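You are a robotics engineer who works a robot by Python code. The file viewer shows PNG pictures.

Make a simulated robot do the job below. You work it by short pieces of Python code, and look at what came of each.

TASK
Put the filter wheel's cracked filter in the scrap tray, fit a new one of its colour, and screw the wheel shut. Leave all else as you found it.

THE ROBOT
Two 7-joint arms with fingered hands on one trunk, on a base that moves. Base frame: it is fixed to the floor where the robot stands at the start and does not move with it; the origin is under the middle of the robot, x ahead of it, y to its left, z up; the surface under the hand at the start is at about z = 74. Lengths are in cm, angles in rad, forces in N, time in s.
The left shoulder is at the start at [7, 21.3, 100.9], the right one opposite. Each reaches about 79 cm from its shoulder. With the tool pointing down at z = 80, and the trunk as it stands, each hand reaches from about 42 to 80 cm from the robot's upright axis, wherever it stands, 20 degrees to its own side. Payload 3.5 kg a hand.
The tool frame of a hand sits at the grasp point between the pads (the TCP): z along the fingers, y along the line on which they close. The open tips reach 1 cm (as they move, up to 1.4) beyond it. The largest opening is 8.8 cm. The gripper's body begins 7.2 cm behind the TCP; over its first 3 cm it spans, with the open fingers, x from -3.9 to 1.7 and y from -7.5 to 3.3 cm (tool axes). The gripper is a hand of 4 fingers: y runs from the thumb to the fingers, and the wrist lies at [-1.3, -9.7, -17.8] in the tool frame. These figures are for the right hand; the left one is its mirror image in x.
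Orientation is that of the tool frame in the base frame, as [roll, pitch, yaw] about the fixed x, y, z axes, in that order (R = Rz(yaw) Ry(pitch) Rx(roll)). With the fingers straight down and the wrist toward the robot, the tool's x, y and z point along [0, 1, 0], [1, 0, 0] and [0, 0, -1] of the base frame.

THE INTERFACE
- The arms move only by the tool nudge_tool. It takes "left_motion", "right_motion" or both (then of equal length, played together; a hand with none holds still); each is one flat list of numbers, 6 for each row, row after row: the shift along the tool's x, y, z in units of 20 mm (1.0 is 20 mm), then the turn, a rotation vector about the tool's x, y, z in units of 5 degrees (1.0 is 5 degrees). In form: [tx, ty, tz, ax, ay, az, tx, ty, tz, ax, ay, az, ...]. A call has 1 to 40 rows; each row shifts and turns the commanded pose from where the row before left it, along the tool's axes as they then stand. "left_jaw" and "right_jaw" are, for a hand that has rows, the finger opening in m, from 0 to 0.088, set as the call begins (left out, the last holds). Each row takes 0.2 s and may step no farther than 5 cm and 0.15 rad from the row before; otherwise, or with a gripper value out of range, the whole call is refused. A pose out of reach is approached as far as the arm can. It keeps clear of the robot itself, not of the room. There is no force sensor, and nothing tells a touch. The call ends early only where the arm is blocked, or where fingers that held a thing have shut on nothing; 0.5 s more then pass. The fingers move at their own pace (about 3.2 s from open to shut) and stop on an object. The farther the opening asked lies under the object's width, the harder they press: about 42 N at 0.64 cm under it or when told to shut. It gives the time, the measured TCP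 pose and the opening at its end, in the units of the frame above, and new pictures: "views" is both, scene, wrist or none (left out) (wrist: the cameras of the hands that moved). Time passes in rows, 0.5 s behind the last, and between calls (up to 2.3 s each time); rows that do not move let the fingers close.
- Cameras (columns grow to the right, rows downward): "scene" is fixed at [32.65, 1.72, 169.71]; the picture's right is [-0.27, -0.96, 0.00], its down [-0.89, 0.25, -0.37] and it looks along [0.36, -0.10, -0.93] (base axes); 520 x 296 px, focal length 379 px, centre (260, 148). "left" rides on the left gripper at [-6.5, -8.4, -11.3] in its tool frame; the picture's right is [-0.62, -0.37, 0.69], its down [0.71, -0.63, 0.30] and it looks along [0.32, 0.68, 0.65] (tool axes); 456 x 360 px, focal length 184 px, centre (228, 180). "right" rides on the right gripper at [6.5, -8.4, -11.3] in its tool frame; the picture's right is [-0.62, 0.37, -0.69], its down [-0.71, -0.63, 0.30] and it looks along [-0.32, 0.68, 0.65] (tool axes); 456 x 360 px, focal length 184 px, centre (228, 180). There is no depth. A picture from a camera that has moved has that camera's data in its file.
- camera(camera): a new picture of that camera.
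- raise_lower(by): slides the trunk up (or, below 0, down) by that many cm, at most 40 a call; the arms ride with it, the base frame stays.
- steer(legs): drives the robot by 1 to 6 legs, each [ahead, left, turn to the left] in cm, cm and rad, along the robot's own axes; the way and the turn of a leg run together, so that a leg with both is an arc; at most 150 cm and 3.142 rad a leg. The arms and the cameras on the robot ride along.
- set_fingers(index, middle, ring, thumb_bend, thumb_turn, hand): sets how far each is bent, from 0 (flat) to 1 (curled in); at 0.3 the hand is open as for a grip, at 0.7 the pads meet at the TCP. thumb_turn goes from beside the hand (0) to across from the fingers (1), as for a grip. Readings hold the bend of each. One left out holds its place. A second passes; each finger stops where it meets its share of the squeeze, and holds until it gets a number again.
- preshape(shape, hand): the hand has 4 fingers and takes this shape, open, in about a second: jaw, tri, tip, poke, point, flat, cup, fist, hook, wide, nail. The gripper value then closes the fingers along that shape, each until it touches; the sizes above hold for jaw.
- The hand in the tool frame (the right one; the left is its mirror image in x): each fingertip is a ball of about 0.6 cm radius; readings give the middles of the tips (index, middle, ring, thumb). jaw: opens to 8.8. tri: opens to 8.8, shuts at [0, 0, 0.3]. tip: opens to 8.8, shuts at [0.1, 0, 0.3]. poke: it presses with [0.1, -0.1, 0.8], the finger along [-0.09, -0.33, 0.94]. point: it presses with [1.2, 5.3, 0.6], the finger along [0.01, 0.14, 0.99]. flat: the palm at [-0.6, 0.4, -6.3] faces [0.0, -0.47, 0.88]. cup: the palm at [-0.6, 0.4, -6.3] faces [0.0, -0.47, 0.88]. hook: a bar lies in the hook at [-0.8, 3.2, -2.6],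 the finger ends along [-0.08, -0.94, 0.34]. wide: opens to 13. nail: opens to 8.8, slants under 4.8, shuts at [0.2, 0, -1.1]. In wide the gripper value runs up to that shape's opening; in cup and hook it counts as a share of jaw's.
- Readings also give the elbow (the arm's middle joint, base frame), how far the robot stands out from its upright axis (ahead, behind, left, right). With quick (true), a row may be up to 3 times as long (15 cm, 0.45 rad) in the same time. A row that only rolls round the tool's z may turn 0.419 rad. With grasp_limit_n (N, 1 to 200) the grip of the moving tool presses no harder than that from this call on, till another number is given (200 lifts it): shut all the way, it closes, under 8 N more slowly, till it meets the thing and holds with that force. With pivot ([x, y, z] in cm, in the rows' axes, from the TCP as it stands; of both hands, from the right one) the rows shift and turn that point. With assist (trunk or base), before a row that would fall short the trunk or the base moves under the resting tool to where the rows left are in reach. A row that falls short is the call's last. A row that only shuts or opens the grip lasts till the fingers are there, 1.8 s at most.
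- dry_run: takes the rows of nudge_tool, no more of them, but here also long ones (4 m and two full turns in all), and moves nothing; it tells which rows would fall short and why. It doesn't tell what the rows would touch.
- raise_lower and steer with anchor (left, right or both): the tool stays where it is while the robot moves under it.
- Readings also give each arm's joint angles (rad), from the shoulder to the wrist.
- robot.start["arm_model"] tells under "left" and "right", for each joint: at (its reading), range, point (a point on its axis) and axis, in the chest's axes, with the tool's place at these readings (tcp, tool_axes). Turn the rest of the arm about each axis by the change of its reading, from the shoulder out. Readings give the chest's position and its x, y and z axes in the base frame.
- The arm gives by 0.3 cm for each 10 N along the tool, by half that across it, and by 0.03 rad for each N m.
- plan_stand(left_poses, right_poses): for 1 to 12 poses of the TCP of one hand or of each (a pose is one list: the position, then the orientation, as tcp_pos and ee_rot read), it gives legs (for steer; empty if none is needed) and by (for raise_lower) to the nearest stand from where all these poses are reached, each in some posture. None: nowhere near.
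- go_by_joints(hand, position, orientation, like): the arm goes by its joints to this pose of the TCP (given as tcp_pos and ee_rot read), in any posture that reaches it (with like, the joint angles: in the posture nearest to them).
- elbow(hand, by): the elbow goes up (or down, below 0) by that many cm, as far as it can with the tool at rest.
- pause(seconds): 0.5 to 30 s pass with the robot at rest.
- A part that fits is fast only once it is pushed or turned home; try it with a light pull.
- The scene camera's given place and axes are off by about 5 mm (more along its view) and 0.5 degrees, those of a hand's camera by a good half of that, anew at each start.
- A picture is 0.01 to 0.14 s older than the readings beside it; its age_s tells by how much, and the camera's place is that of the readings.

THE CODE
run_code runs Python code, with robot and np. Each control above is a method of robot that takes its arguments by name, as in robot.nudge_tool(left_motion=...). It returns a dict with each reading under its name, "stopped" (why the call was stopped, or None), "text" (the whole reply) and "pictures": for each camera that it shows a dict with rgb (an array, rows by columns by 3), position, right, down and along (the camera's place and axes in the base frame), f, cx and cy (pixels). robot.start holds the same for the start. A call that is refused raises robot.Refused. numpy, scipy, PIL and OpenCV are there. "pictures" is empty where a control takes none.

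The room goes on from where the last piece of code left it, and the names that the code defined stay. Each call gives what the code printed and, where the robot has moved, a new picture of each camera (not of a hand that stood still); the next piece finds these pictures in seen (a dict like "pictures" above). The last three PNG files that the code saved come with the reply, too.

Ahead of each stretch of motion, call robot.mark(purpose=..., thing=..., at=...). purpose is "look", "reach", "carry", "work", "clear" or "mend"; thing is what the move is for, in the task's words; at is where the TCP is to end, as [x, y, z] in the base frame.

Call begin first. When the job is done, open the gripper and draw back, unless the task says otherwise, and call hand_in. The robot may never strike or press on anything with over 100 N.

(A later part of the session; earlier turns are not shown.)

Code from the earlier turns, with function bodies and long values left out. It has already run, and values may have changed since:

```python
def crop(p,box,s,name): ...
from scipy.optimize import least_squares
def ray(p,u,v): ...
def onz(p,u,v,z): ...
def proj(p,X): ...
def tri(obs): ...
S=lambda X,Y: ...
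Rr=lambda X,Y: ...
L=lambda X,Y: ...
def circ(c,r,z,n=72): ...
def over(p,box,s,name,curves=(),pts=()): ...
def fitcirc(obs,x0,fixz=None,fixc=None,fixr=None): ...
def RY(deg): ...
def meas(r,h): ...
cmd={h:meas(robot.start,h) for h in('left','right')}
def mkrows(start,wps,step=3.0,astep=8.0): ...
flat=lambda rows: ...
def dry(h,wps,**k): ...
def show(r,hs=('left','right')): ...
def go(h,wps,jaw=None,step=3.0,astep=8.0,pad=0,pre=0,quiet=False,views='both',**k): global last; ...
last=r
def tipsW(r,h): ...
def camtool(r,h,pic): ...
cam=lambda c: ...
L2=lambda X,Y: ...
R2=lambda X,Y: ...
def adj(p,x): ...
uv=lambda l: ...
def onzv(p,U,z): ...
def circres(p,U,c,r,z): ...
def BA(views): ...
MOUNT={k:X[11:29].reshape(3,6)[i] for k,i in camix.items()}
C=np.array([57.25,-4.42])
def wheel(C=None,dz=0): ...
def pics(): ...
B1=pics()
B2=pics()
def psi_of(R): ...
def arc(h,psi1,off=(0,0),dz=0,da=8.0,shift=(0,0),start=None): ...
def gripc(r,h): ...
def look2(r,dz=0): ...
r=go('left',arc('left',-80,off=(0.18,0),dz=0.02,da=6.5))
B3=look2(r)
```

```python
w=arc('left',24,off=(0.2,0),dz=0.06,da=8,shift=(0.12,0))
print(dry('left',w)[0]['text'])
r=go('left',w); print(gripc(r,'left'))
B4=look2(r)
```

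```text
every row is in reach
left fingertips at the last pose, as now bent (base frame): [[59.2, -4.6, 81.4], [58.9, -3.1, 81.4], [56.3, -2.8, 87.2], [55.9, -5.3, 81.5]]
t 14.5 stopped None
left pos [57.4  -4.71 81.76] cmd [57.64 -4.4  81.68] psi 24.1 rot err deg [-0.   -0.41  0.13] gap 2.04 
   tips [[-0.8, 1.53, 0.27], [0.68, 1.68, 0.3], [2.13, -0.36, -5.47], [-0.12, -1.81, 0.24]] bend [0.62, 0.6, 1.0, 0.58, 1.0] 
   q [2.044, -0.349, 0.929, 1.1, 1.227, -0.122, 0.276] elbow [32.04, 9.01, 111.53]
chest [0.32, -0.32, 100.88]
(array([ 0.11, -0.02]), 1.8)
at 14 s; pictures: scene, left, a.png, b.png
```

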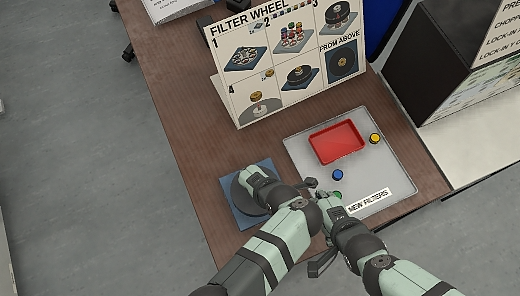

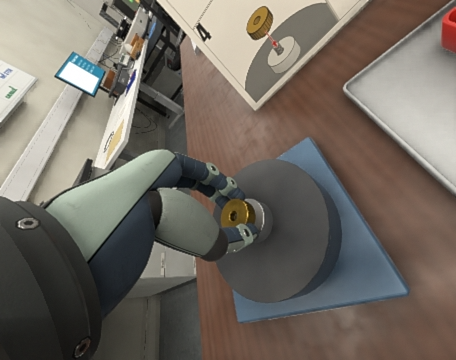

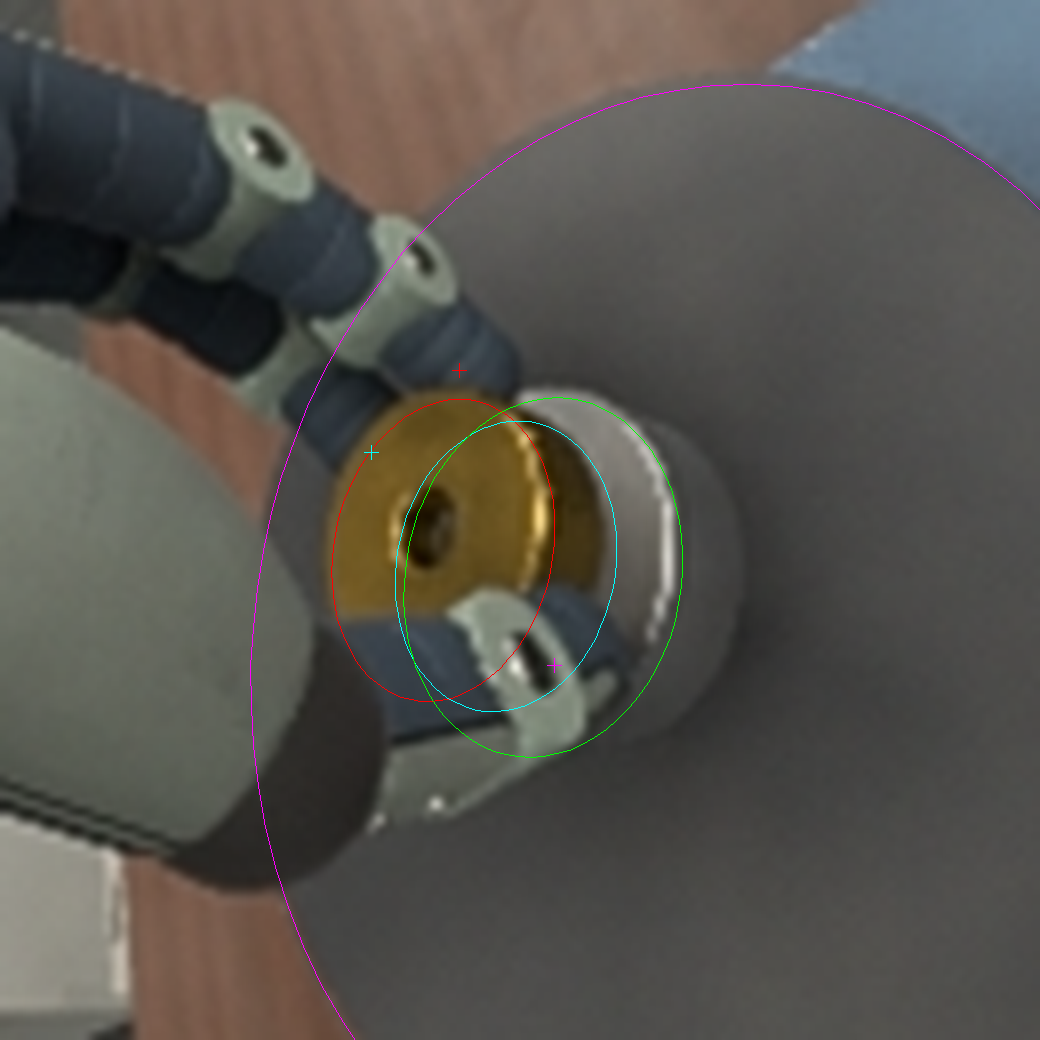

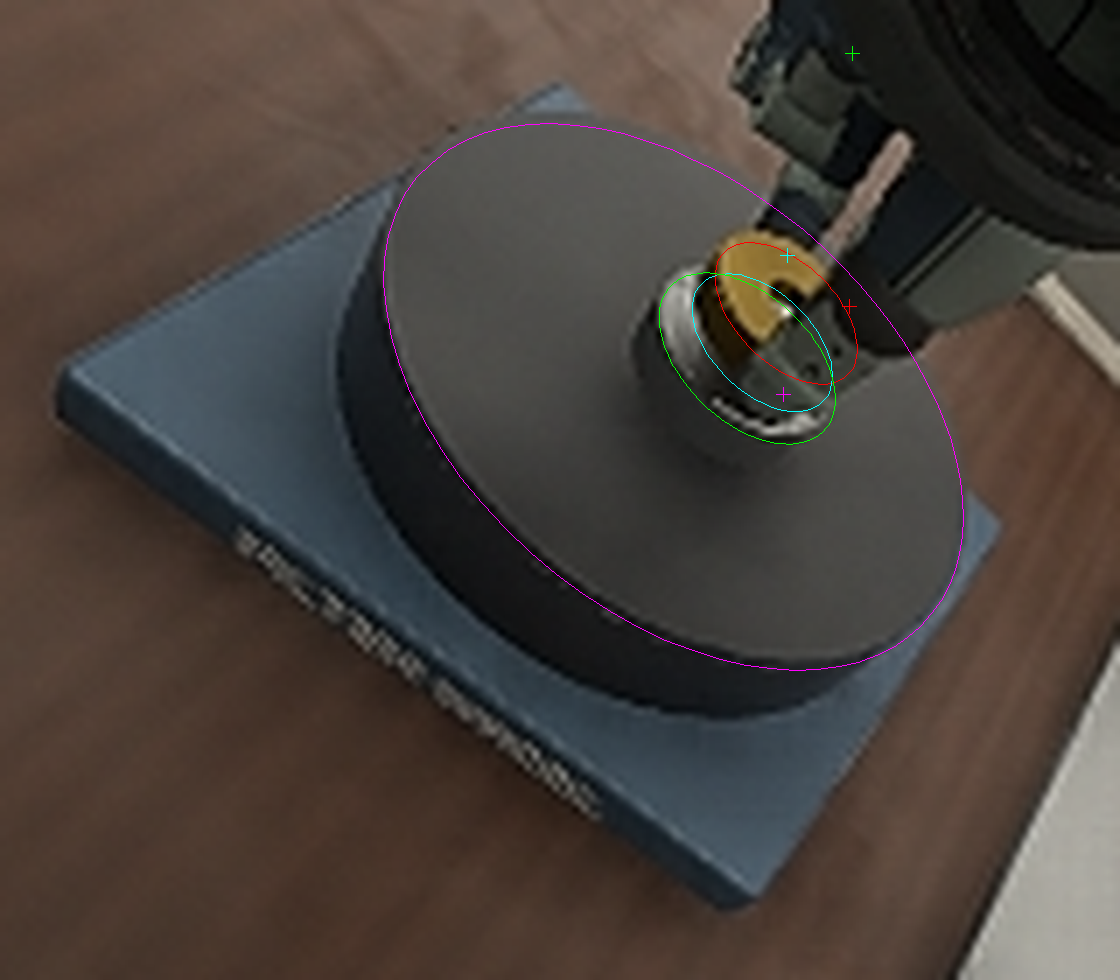

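```python
print(last['right_tcp_pos'],last['right_ee_rot'],last['chest axes'])
def axis_cmd(psi): 
    s=(psi+112)/136; return np.array([57.42+0.1*s,-4.2+0.05*s])
def arc2(psi1,z1,da=8.4,start=None):
    p,R=start or cmd['left'];psi0=psi_of(R);n=max(1,int(np.ceil(abs(psi1-psi0)/da-1e-6)));e=p[:2]-axis_cmd(psi0);w=[]
    for i in range(1,n+1):
        s=i/n;ps=psi0+(psi1-psi0)*s;w.append((np.r_[axis_cmd(ps)+e*(1-s),p[2]+(z1-p[2])*s],RY(ps),5,30))
    return w
r=go('left',arc2(-115,81.68),jaw=4.2,pre=1)
B5=pics()
over(B5['left'],(180,150,310,280),8,'a.png',wheel(),tipsW(r,'left'))
over(B5['right'],(135,60,215,140),12,'b.png',wheel(),tipsW(r,'left'))
```

```text
[44.28, -15.61, 88.77] [-3.141, -0.001, 1.569] [[1.0, 0.0, -0.0034], [0.0, 1.0, 0.0021], [0.0034, -0.0021, 1.0]]
t 19.6 stopped None
left pos [57.35 -4.41 81.69] cmd [57.42 -4.2  81.68] psi -115.3 rot err deg [-0.06 -0.04 -0.32] gap 4.16 
   tips [[-0.71, 2.68, 0.38], [0.7, 2.74, 0.25], [2.06, -0.58, -4.58], [0.0, -2.74, 0.2]] bend [0.51, 0.51, 0.95, 0.5, 1.0] 
   q [1.789, -0.115, 0.654, 0.607, -0.105, -1.326, -1.609] elbow [36.35, 16.22, 105.09]
chest [0.39, -0.17, 100.99]
at 20 s; pictures: scene, left, a.png, b.png
```

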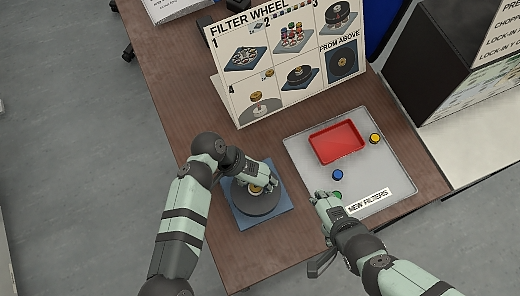

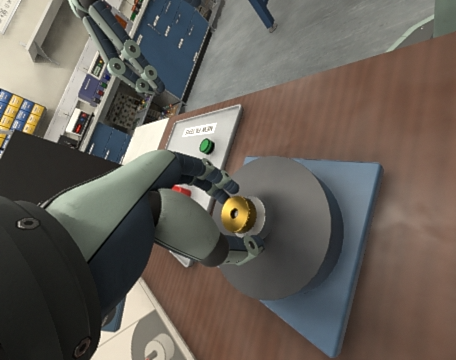

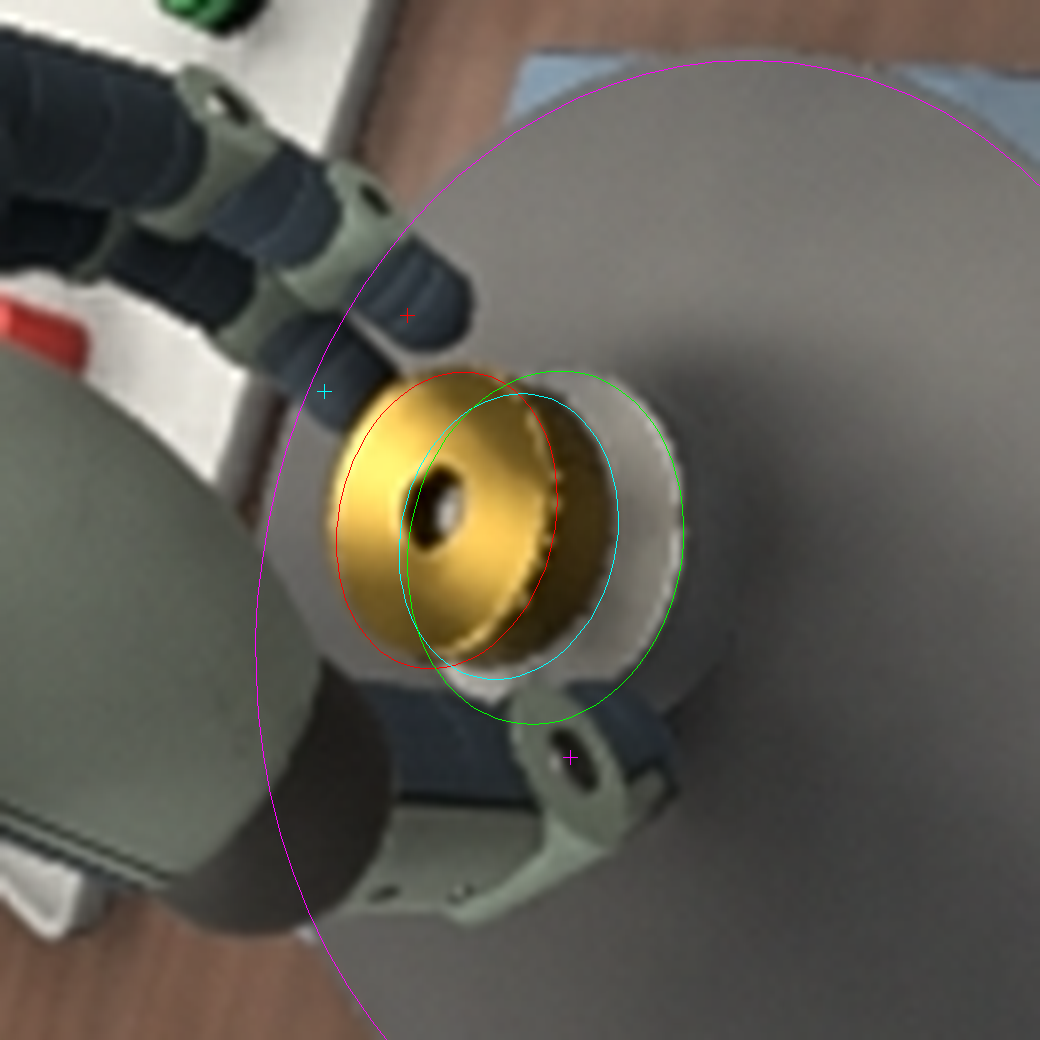

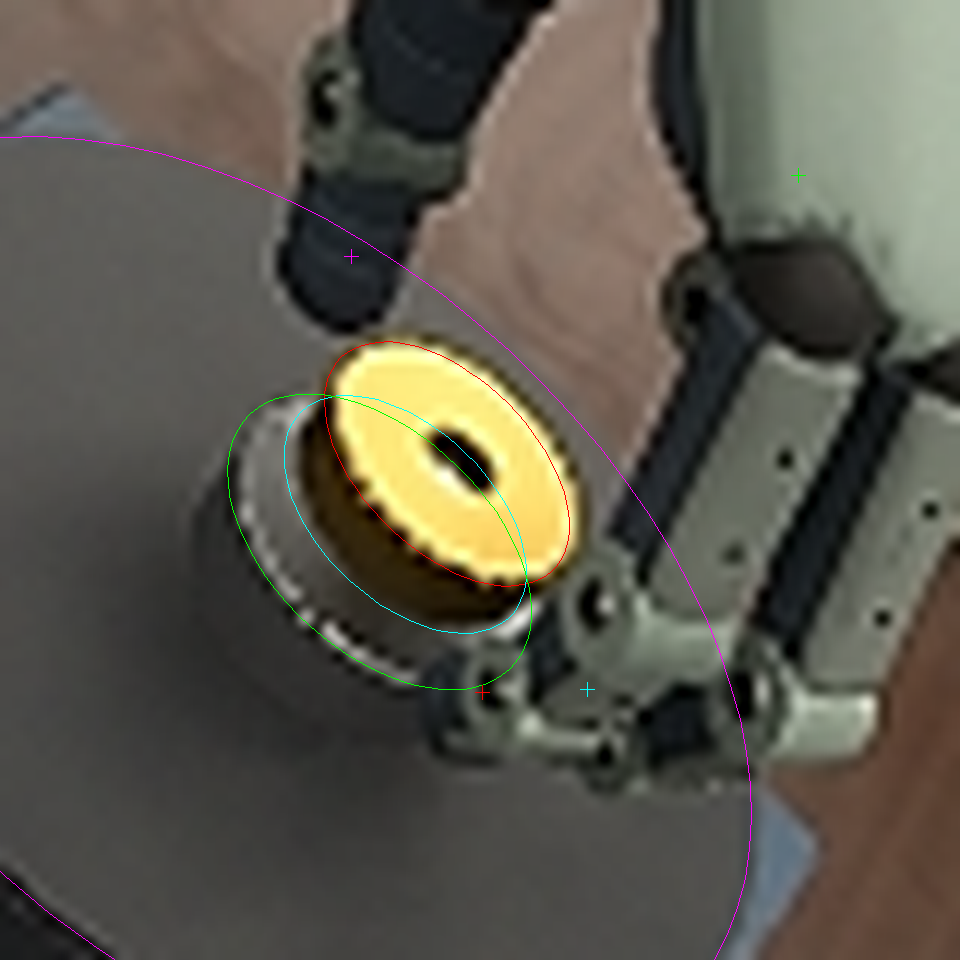

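```python
from scipy.ndimage import map_coordinates,gaussian_filter1d
def edges(p,pts,w=2.5,feat=None,thr=3):
    im=np.asarray(p['rgb']).astype(float); im=im if feat is None else feat(im)[...,None]
    q=proj(p,pts);t=np.gradient(q,axis=0);t/=np.linalg.norm(t,axis=1)[:,None];n=np.c_[t[:,1],-t[:,0]]
    s=np.arange(-w-1,w+1.01,.1);out=[]
    for a,b in zip(q,n):
        xy=a+s[:,None]*b
        if xy.min()<1 or xy[:,0].max()>im.shape[1]-1 or xy[:,1].max()>im.shape[0]-1: continue
        pr=np.stack([map_coordinates(im[...,k],[xy[:,1]-.5,xy[:,0]-.5],order=1) for k in range(im.shape[2])],1)
        g=np.linalg.norm(gaussian_filter1d(pr,5,axis=0,order=1,mode='nearest'),axis=1)*10
        i=10+np.argmax(g[10:-10])
        if g[i]>thr and 10<i<len(s)-11: out.append(xy[i])
    return np.array(out).reshape(-1,2)
def arcpts(c,r,z,a0,a1,n=40):
    a=np.radians(np.linspace(a0,a1,n));return np.stack([c[0]+r*np.cos(a),c[1]+r*np.sin(a),np.full_like(a,z)],-1)
def shifted(p,d):
    q=dict(p);q['position']=np.array(p['position'])+d;return q
def regcover(p):
    d=np.zeros(3)
    for w in(3,1.5,1):
        E=edges(shifted(p,d),circ(C,6.3,78.67,200),w)
        rr=least_squares(lambda x:np.r_[circres(shifted(p,x),E,C,6.3,78.67),x/.5],d,loss='cauchy',f_scale=.25);d=rr.x
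    return shifted(p,d),d
def nutz(p,dz0=0,name=None):
    q,d=regcover(p);v=q['position'][:2]-C;az=np.degrees(np.arctan2(v[1],v[0]));dz=dz0
    for w in(2.5,1.2):
        E=edges(q,arcpts(C,1.53,81.71+dz,az+125,az+235),w,feat=lambda im:im[...,0]-im[...,2])
        dz=least_squares(lambda x:circres(q,E,C,1.53,81.71+x[0]),[dz],loss='cauchy',f_scale=.3).x[0]
    E2=edges(q,arcpts(C,1.53,80.71+dz,az-40,az+10),1.5)
    dz2=least_squares(lambda x:circres(q,E2,C,1.53,80.71+x[0]),[dz],loss='cauchy',f_scale=.3).x[0] if len(E2) else np.nan
    return round(float(dz),3),round(float(dz2),3),d.round(2)
for n,B in[('B1',B1),('B2',B2),('B3',B3),('B4',B4),('B5',B5)]:
    print(n,nutz(B['left']),nutz(B['right']))
```

```text
B1 (-0.098, -0.045, array([ 0.08,  0.01, -0.16])) (-0.024, -0.049, array([ 0.05, -0.01, -0.05]))
B2 (-0.078, -0.061, array([ 0.07,  0.02, -0.16])) (-0.015, -0.017, array([ 0.03, -0.01, -0.01]))
B3 (-0.073, -0.176, array([ 0.09,  0.08, -0.12])) (-0.036, -0.019, array([ 0.03, -0.01, -0.03]))
B4 (-0.051, 0.006, array([-0.18, -0.08, -0.04])) (-0.035, -0.008, array([ 0.07, -0.09, -0.32]))
B5 (-0.026, -0.021, array([ 0.08, -0.08, -0.26])) (0.001, 0.003, array([-0.01,  0.08, -0.12]))
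at 20 s; pictures: none, as the robot has not moved
```

```python
TURN=136.0; LOG=[]
def stroke_out(psi1=22,extra=0.15):
    global TURN
    p,R=cmd['left'];psi0=psi_of(R);z0=p[2]
    w=arc2(psi1,z0+PITCH*(psi1-psi0)/360)
    for k,f in((-2,.5),(-1,1)): w[k][0][2]+=extra*f
    r=go('left',w,jaw=0,pre=1,quiet=True);TURN+=psi1-psi0
    B=pics();e=PITCH*TURN/360
    m=nutz(B['left'],e);LOG.append((TURN,'end',m,B,r))
    print('end  turn',round(TURN),'exp',round(e,2),'meas',m,'tcp',r['left_tcp_pos'],'gap',r['left_finger_gap'],gripc(r,'left'),r['stopped'])
    return r,B,m
def wind_back(psi1=-115):
    e=PITCH*TURN/360
    r=go('left',arc2(psi1,81.62+e),jaw=4.2,pre=1,quiet=True)
    B=pics();m=nutz(B['left'],e);m2=nutz(B['right'],e);LOG.append((TURN,'back',m,B,r))
    print('back turn',round(TURN),'exp',round(e,2),'meas',m,m2,'tcp',r['left_tcp_pos'],r['stopped'])
    return r,B,m
def view(B,r,dz):
    over(regcover(B['left'])[0],(180,150,310,280),8,'a.png',wheel(dz=dz))
    over(regcover(B['right'])[0],(60,55,220,195),7,'b.png',wheel(dz=dz))
PITCH=0.12
r,B,m=stroke_out(); view(B,r,m[0])
```

```text
end  turn 273 exp 0.09 meas (0.008, 0.039, array([-0.13, -0.02, -0.01])) tcp [57.25, -4.48, 81.77] gap 2.09 (array([0.11, 0.02]), 1.79) None
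at 25 s; pictures: scene, left, a.png, b.png
```

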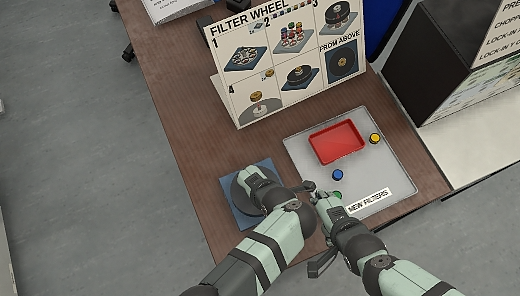

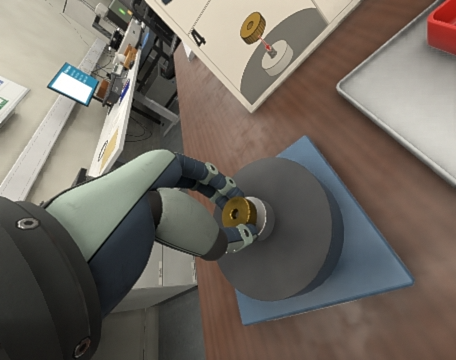

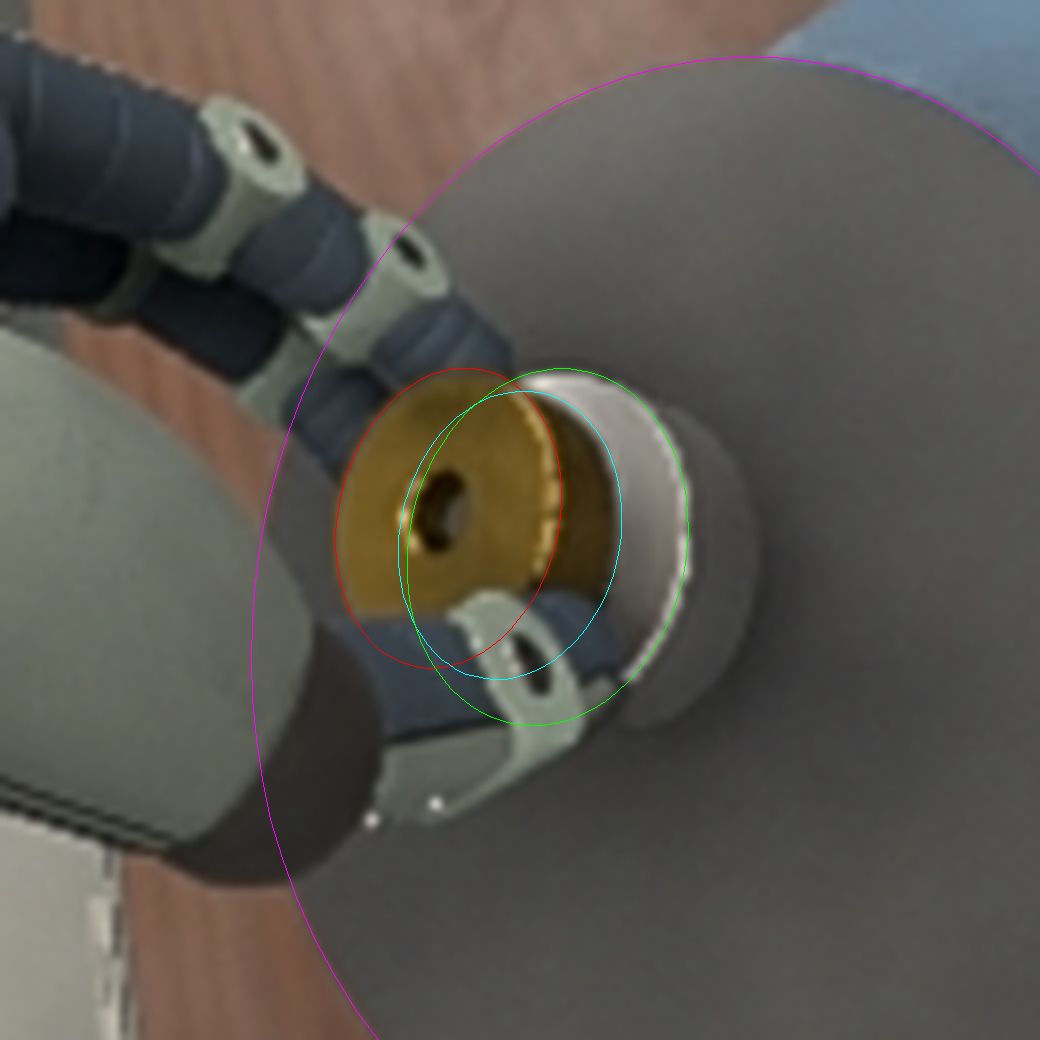

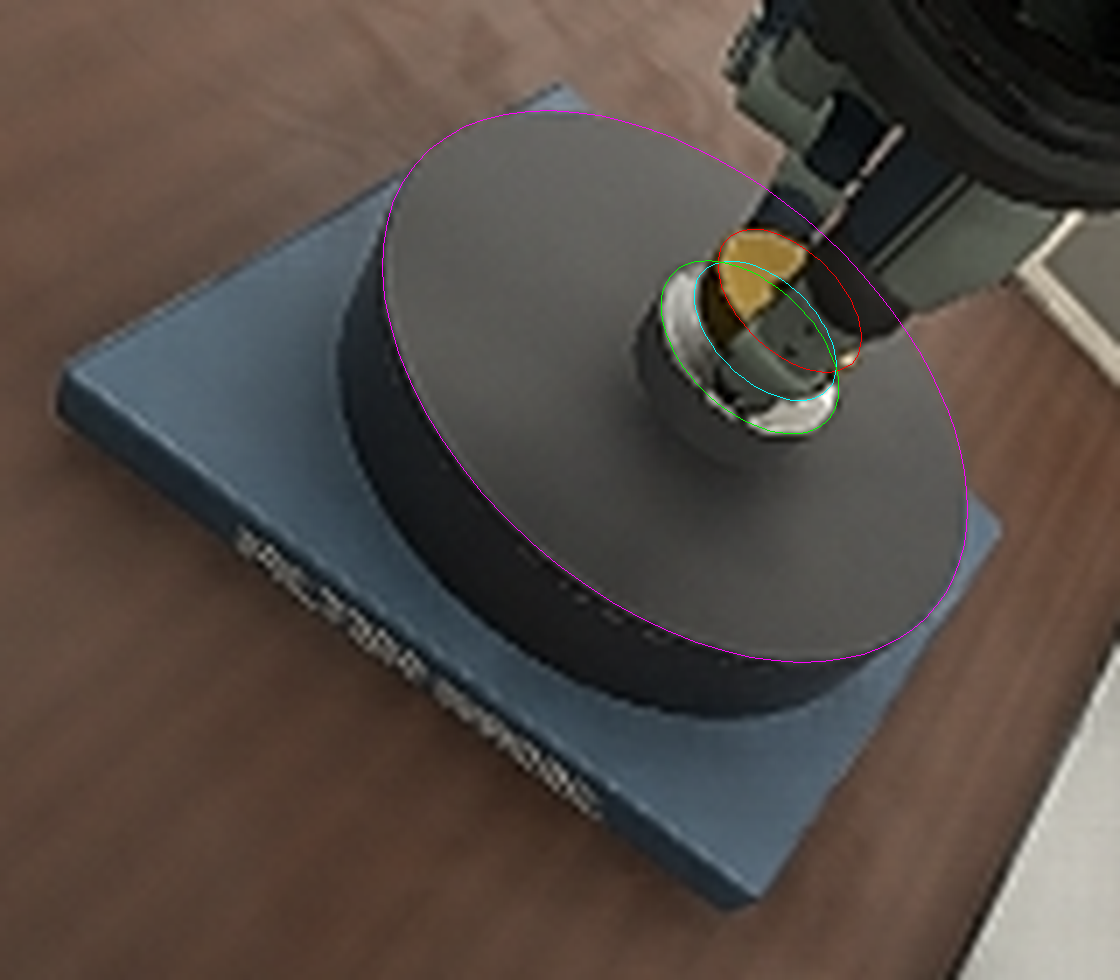

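```python
PITCH=0.125
def cycles(n):
    for i in range(n):
        r,B,m=wind_back()
        if r['stopped']:break
        r,B,m=stroke_out(extra=0.22)
        d=m[0]+0.09-PITCH*TURN/360
        print('   excess',round(d,3))
        if r['stopped'] or abs(d)>0.07:break
    view(B,r,m[0])
cycles(3)
```

```text
back turn 273 exp 0.09 meas (0.009, 0.038, array([ 0.04,  0.02, -0.11])) (0.065, 0.042, array([ 0.12,  0.01, -0.15])) tcp [57.18, -4.29, 81.81] None
end  turn 410 exp 0.14 meas (0.041, 0.006, array([-0.02,  0.06, -0.09])) tcp [57.38, -4.61, 81.83] gap 2.1 (array([ 0.06, -0.01]), 1.84) None
   excess -0.011
back turn 410 exp 0.14 meas (0.074, 0.064, array([ 0.07,  0.  , -0.08])) (0.134, 0.081, array([ 0.08,  0.02, -0.24])) tcp [57.27, -4.32, 81.72] None
end  turn 547 exp 0.19 meas (0.103, 0.129, array([ 0.13,  0.04, -0.01])) tcp [57.12, -4.61, 81.8] gap 2.05 (array([0.12, 0.04]), 1.76) None
   excess 0.003
back turn 547 exp 0.19 meas (0.123, 0.134, array([ 0.18, -0.07, -0.01])) (0.148, 0.167, array([ 0.09,  0.02, -0.24])) tcp [57.21, -4.43, 81.75] None
end  turn 684 exp 0.24 meas (0.14, 0.202, array([-0.18, -0.07, -0.22])) tcp [57.43, -4.39, 81.87] gap 1.93 (array([ 0.07, -0.11]), 1.83) None
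   excess -0.007
at 55 s; pictures: scene, a.png, b.png
```

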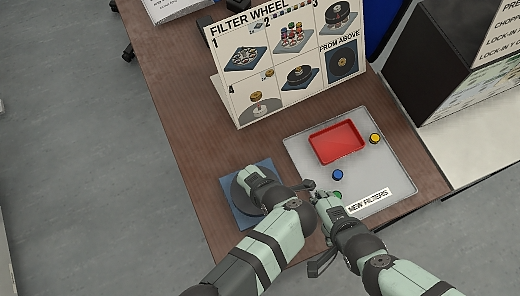

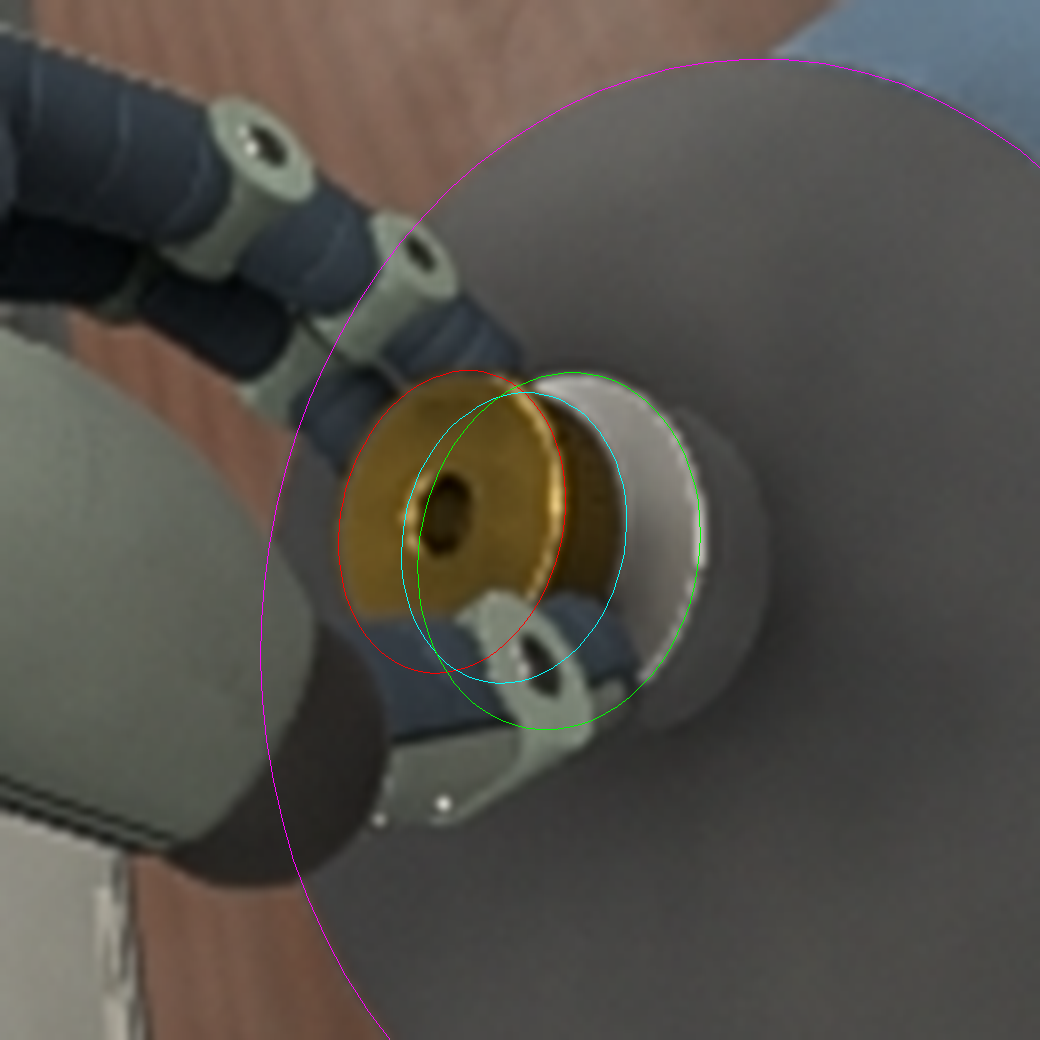

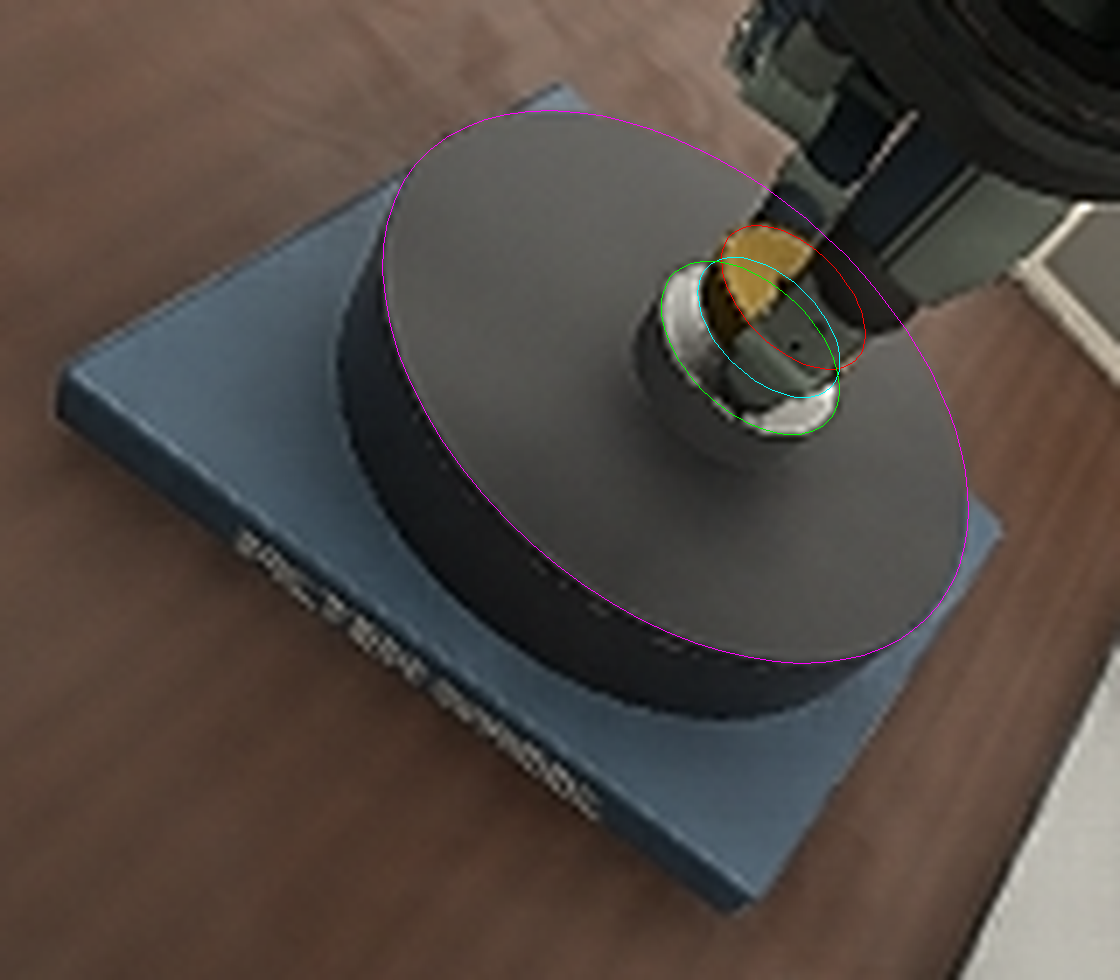

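```python
def cycles(n):
    for i in range(n):
        r,B,m=wind_back()
        if r['stopped'] or abs(m[0]+0.075-PITCH*TURN/360)>0.06:break
        r,B,m=stroke_out(extra=0.25)
        d=m[0]+0.093-PITCH*TURN/360
        print('   excess',round(d,3))
        if r['stopped'] or d>0.045 or d<-0.035:break
    view(B,r,m[0])
cycles(3)
```

```text
back turn 684 exp 0.24 meas (0.171, 0.211, array([ 0.15, -0.02, -0.15])) (0.225, 0.196, array([-0.03,  0.12, -0.11])) tcp [57.18, -4.26, 81.9] None
end  turn 821 exp 0.29 meas (0.184, 0.216, array([-0.05,  0.04, -0.12])) tcp [57.49, -4.71, 82.1] gap 1.8 (array([ 0.19, -0.1 ]), 1.82) None
   excess -0.008
back turn 821 exp 0.29 meas (0.22, 0.229, array([ 0.1 , -0.05, -0.15])) (0.217, 0.21, array([ 0.06,  0.05, -0.21])) tcp [57.31, -4.36, 81.96] None
end  turn 958 exp 0.33 meas (0.242, 0.274, array([-0.08, -0.03, -0.11])) tcp [57.31, -4.6, 82.06] gap 2.18 (array([0.13, 0.03]), 1.79) None
   excess 0.002
back turn 958 exp 0.33 meas (0.257, 0.314, array([ 0.05, -0.06, -0.  ])) (0.21, 0.312, array([ 0.04,  0.05, -0.11])) tcp [57.26, -4.37, 82.17] None
end  turn 1095 exp 0.38 meas (0.292, 0.335, array([-0.11, -0.01, -0.1 ])) tcp [57.41, -4.65, 82.15] gap 2.04 (array([0.21, 0.03]), 1.76) None
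   excess 0.005
at 86 s; pictures: scene, a.png, b.png
```

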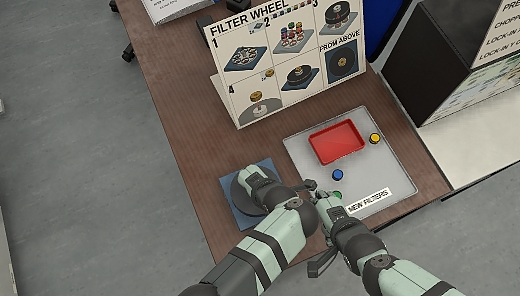

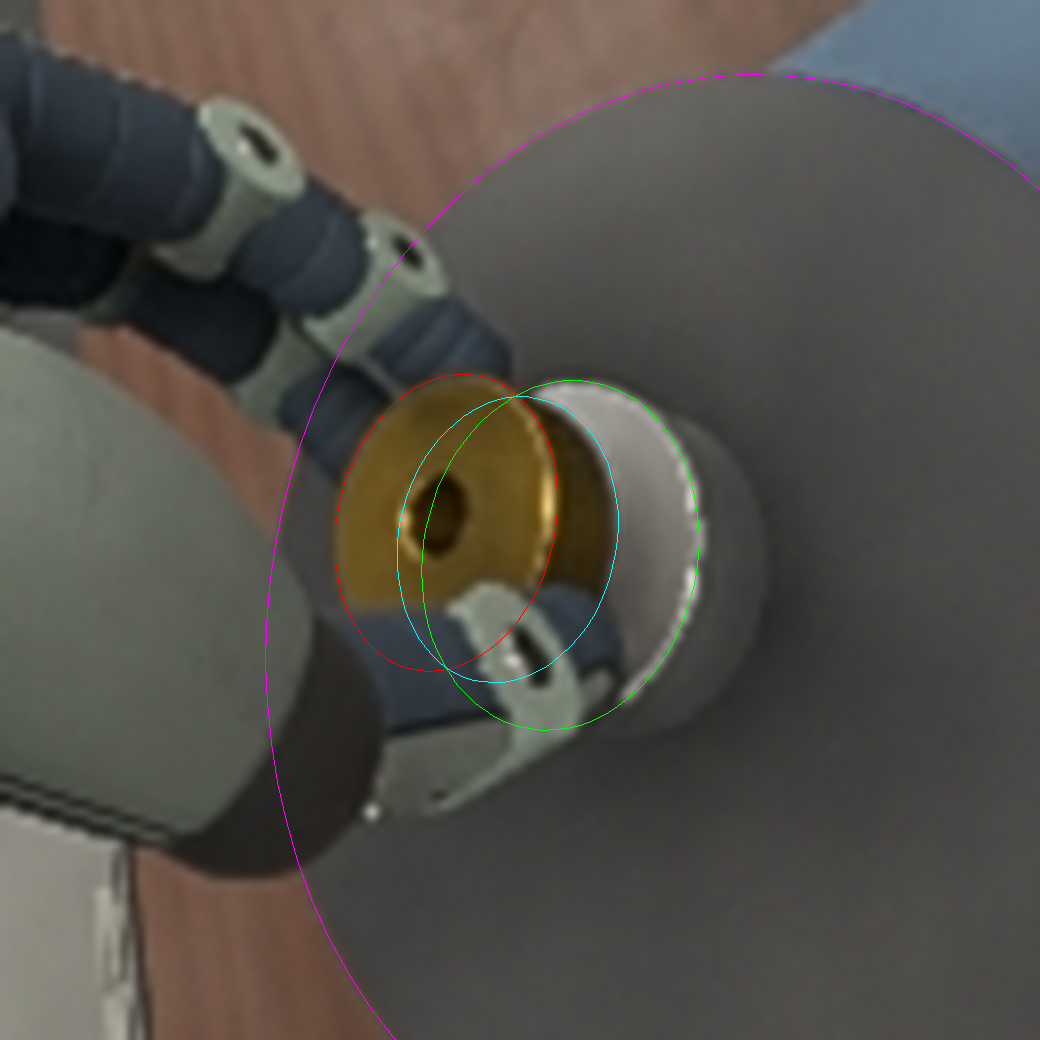

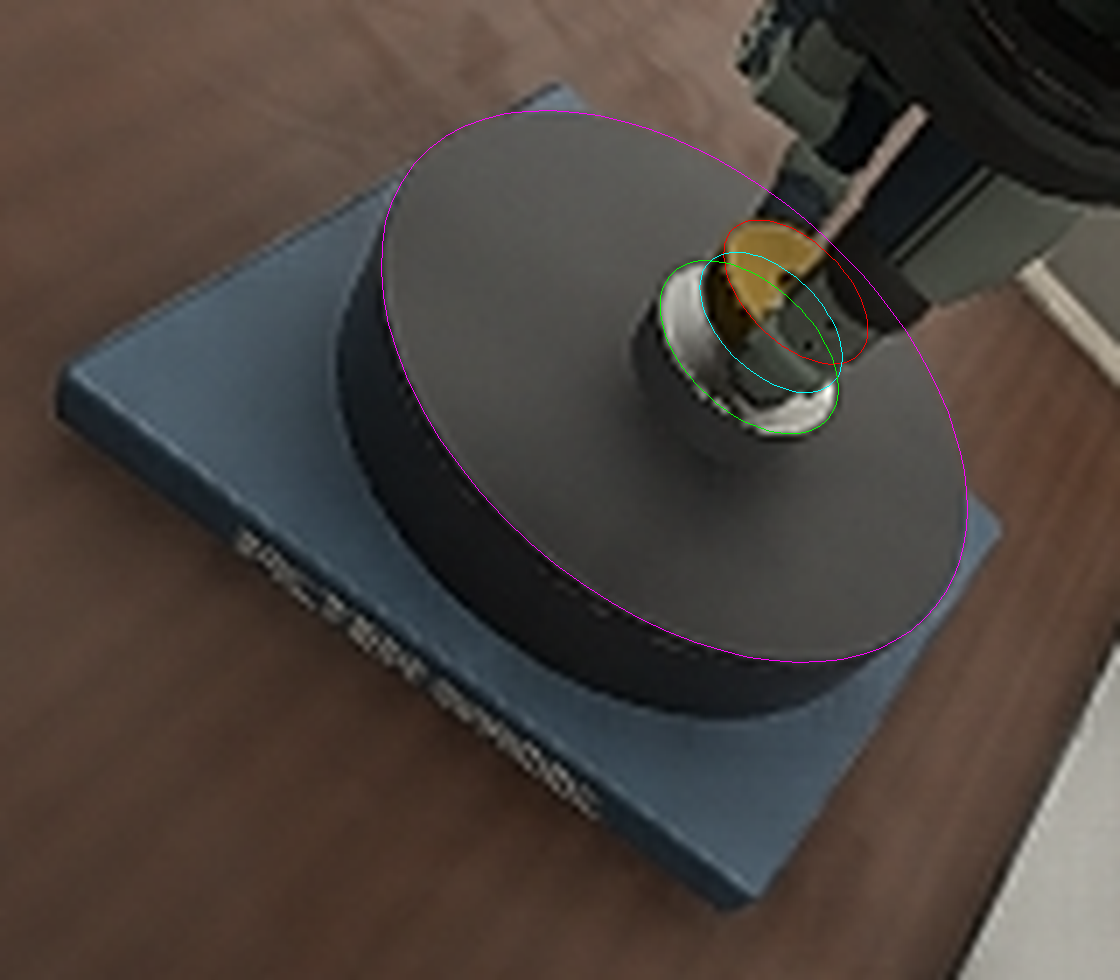

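```python
cycles(4)
```

```text
back turn 1095 exp 0.38 meas (0.285, 0.336, array([ 0.07,  0.  , -0.11])) (0.316, 0.315, array([-0.02,  0.  , -0.27])) tcp [57.37, -4.47, 82.14] None
end  turn 1232 exp 0.43 meas (0.317, 0.383, array([-0.1 ,  0.05, -0.15])) tcp [57.42, -4.34, 82.25] gap 1.94 (array([-0.03, -0.06]), 1.81) None
   excess -0.018
back turn 1232 exp 0.43 meas (0.36, 0.41, array([ 0.05, -0.01, -0.09])) (0.369, 0.402, array([-0.05,  0.02, -0.23])) tcp [57.17, -4.43, 82.14] None
end  turn 1369 exp 0.48 meas (0.383, 0.429, array([-0.13,  0.09, -0.19])) tcp [57.46, -4.67, 82.34] gap 2.03 (array([-0.11, -0.05]), 1.81) None
   excess 0.001
back turn 1369 exp 0.48 meas (0.394, 0.426, array([ 0.08, -0.05, -0.  ])) (0.338, 0.42, array([ 0.  , -0.01, -0.18])) tcp [57.14, -4.15, 82.29] None
end  turn 1506 exp 0.52 meas (0.713, 0.855, array([-0.06, -0.05,  0.03])) tcp [57.45, -4.33, 82.69] gap 2.03 (array([0.13, 0.04]), 1.77) None
   excess 0.283
at 116 s; pictures: scene, left, a.png, b.png
```

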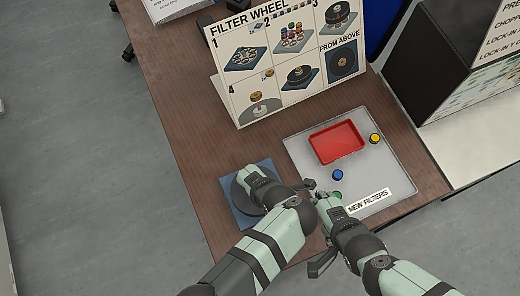

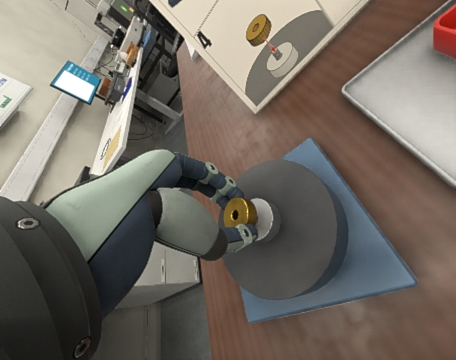

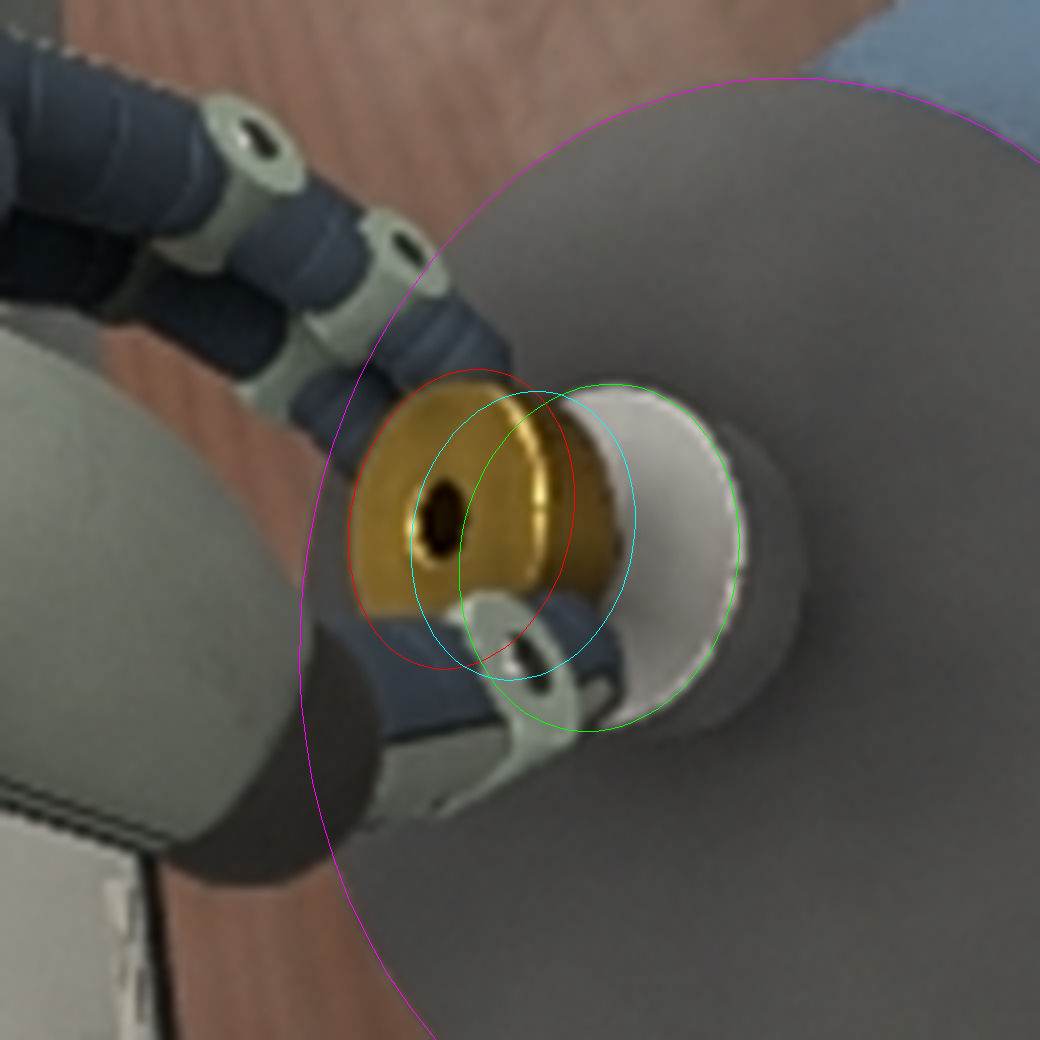

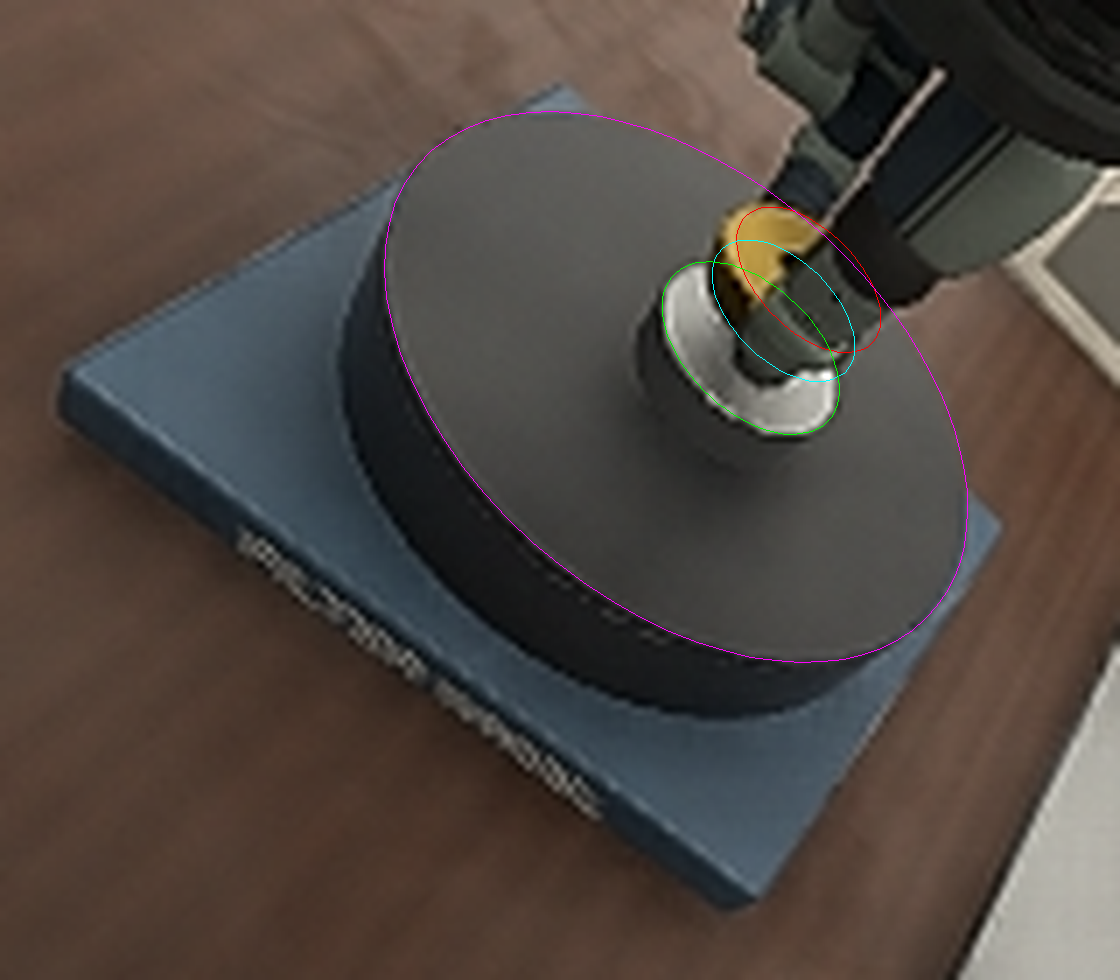

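```python
show(last)
B=LOG[-1][3]
crop(B['left'],(210,185,280,245),16,'a.png')
crop(LOG[-3][3]['left'],(210,185,280,245),16,'b.png')
crop(B['right'],(145,70,200,125),18,'c.png')
```

```text
t 116.2 stopped None
left pos [57.45 -4.33 82.69] cmd [57.52 -4.15 82.39] psi 21.9 rot err deg [-0.05 -0.18 -0.1 ] gap 2.03 
   tips [[-0.75, 1.58, 0.36], [0.71, 1.72, 0.43], [2.1, -0.34, -5.48], [0.02, -1.73, 0.21]] bend [0.62, 0.59, 1.0, 0.59, 1.0] 
   q [2.033, -0.297, 1.005, 1.121, 1.262, -0.061, 0.208] elbow [32.36, 10.33, 111.86]
right pos [ 44.2  -15.61  88.81] cmd [ 44.12 -15.42  88.84] psi -0.1 rot err deg [0. 0. 0.] gap 8.79 
   tips [[0.47, 4.9, 0.19], [-0.85, 5.05, 0.37], [-2.35, 5.05, -0.04], [0.01, -4.99, 0.12]] bend [0.3, 0.3, 0.3, 0.3, 0.97] 
   q [2.923, 0.075, 0.284, 2.342, 0.264, 0.037, 0.143] elbow [15.82, -22.67, 129.17]
chest [0.31, -0.24, 100.9]
at 116 s; pictures: a.png, b.png, c.png
```

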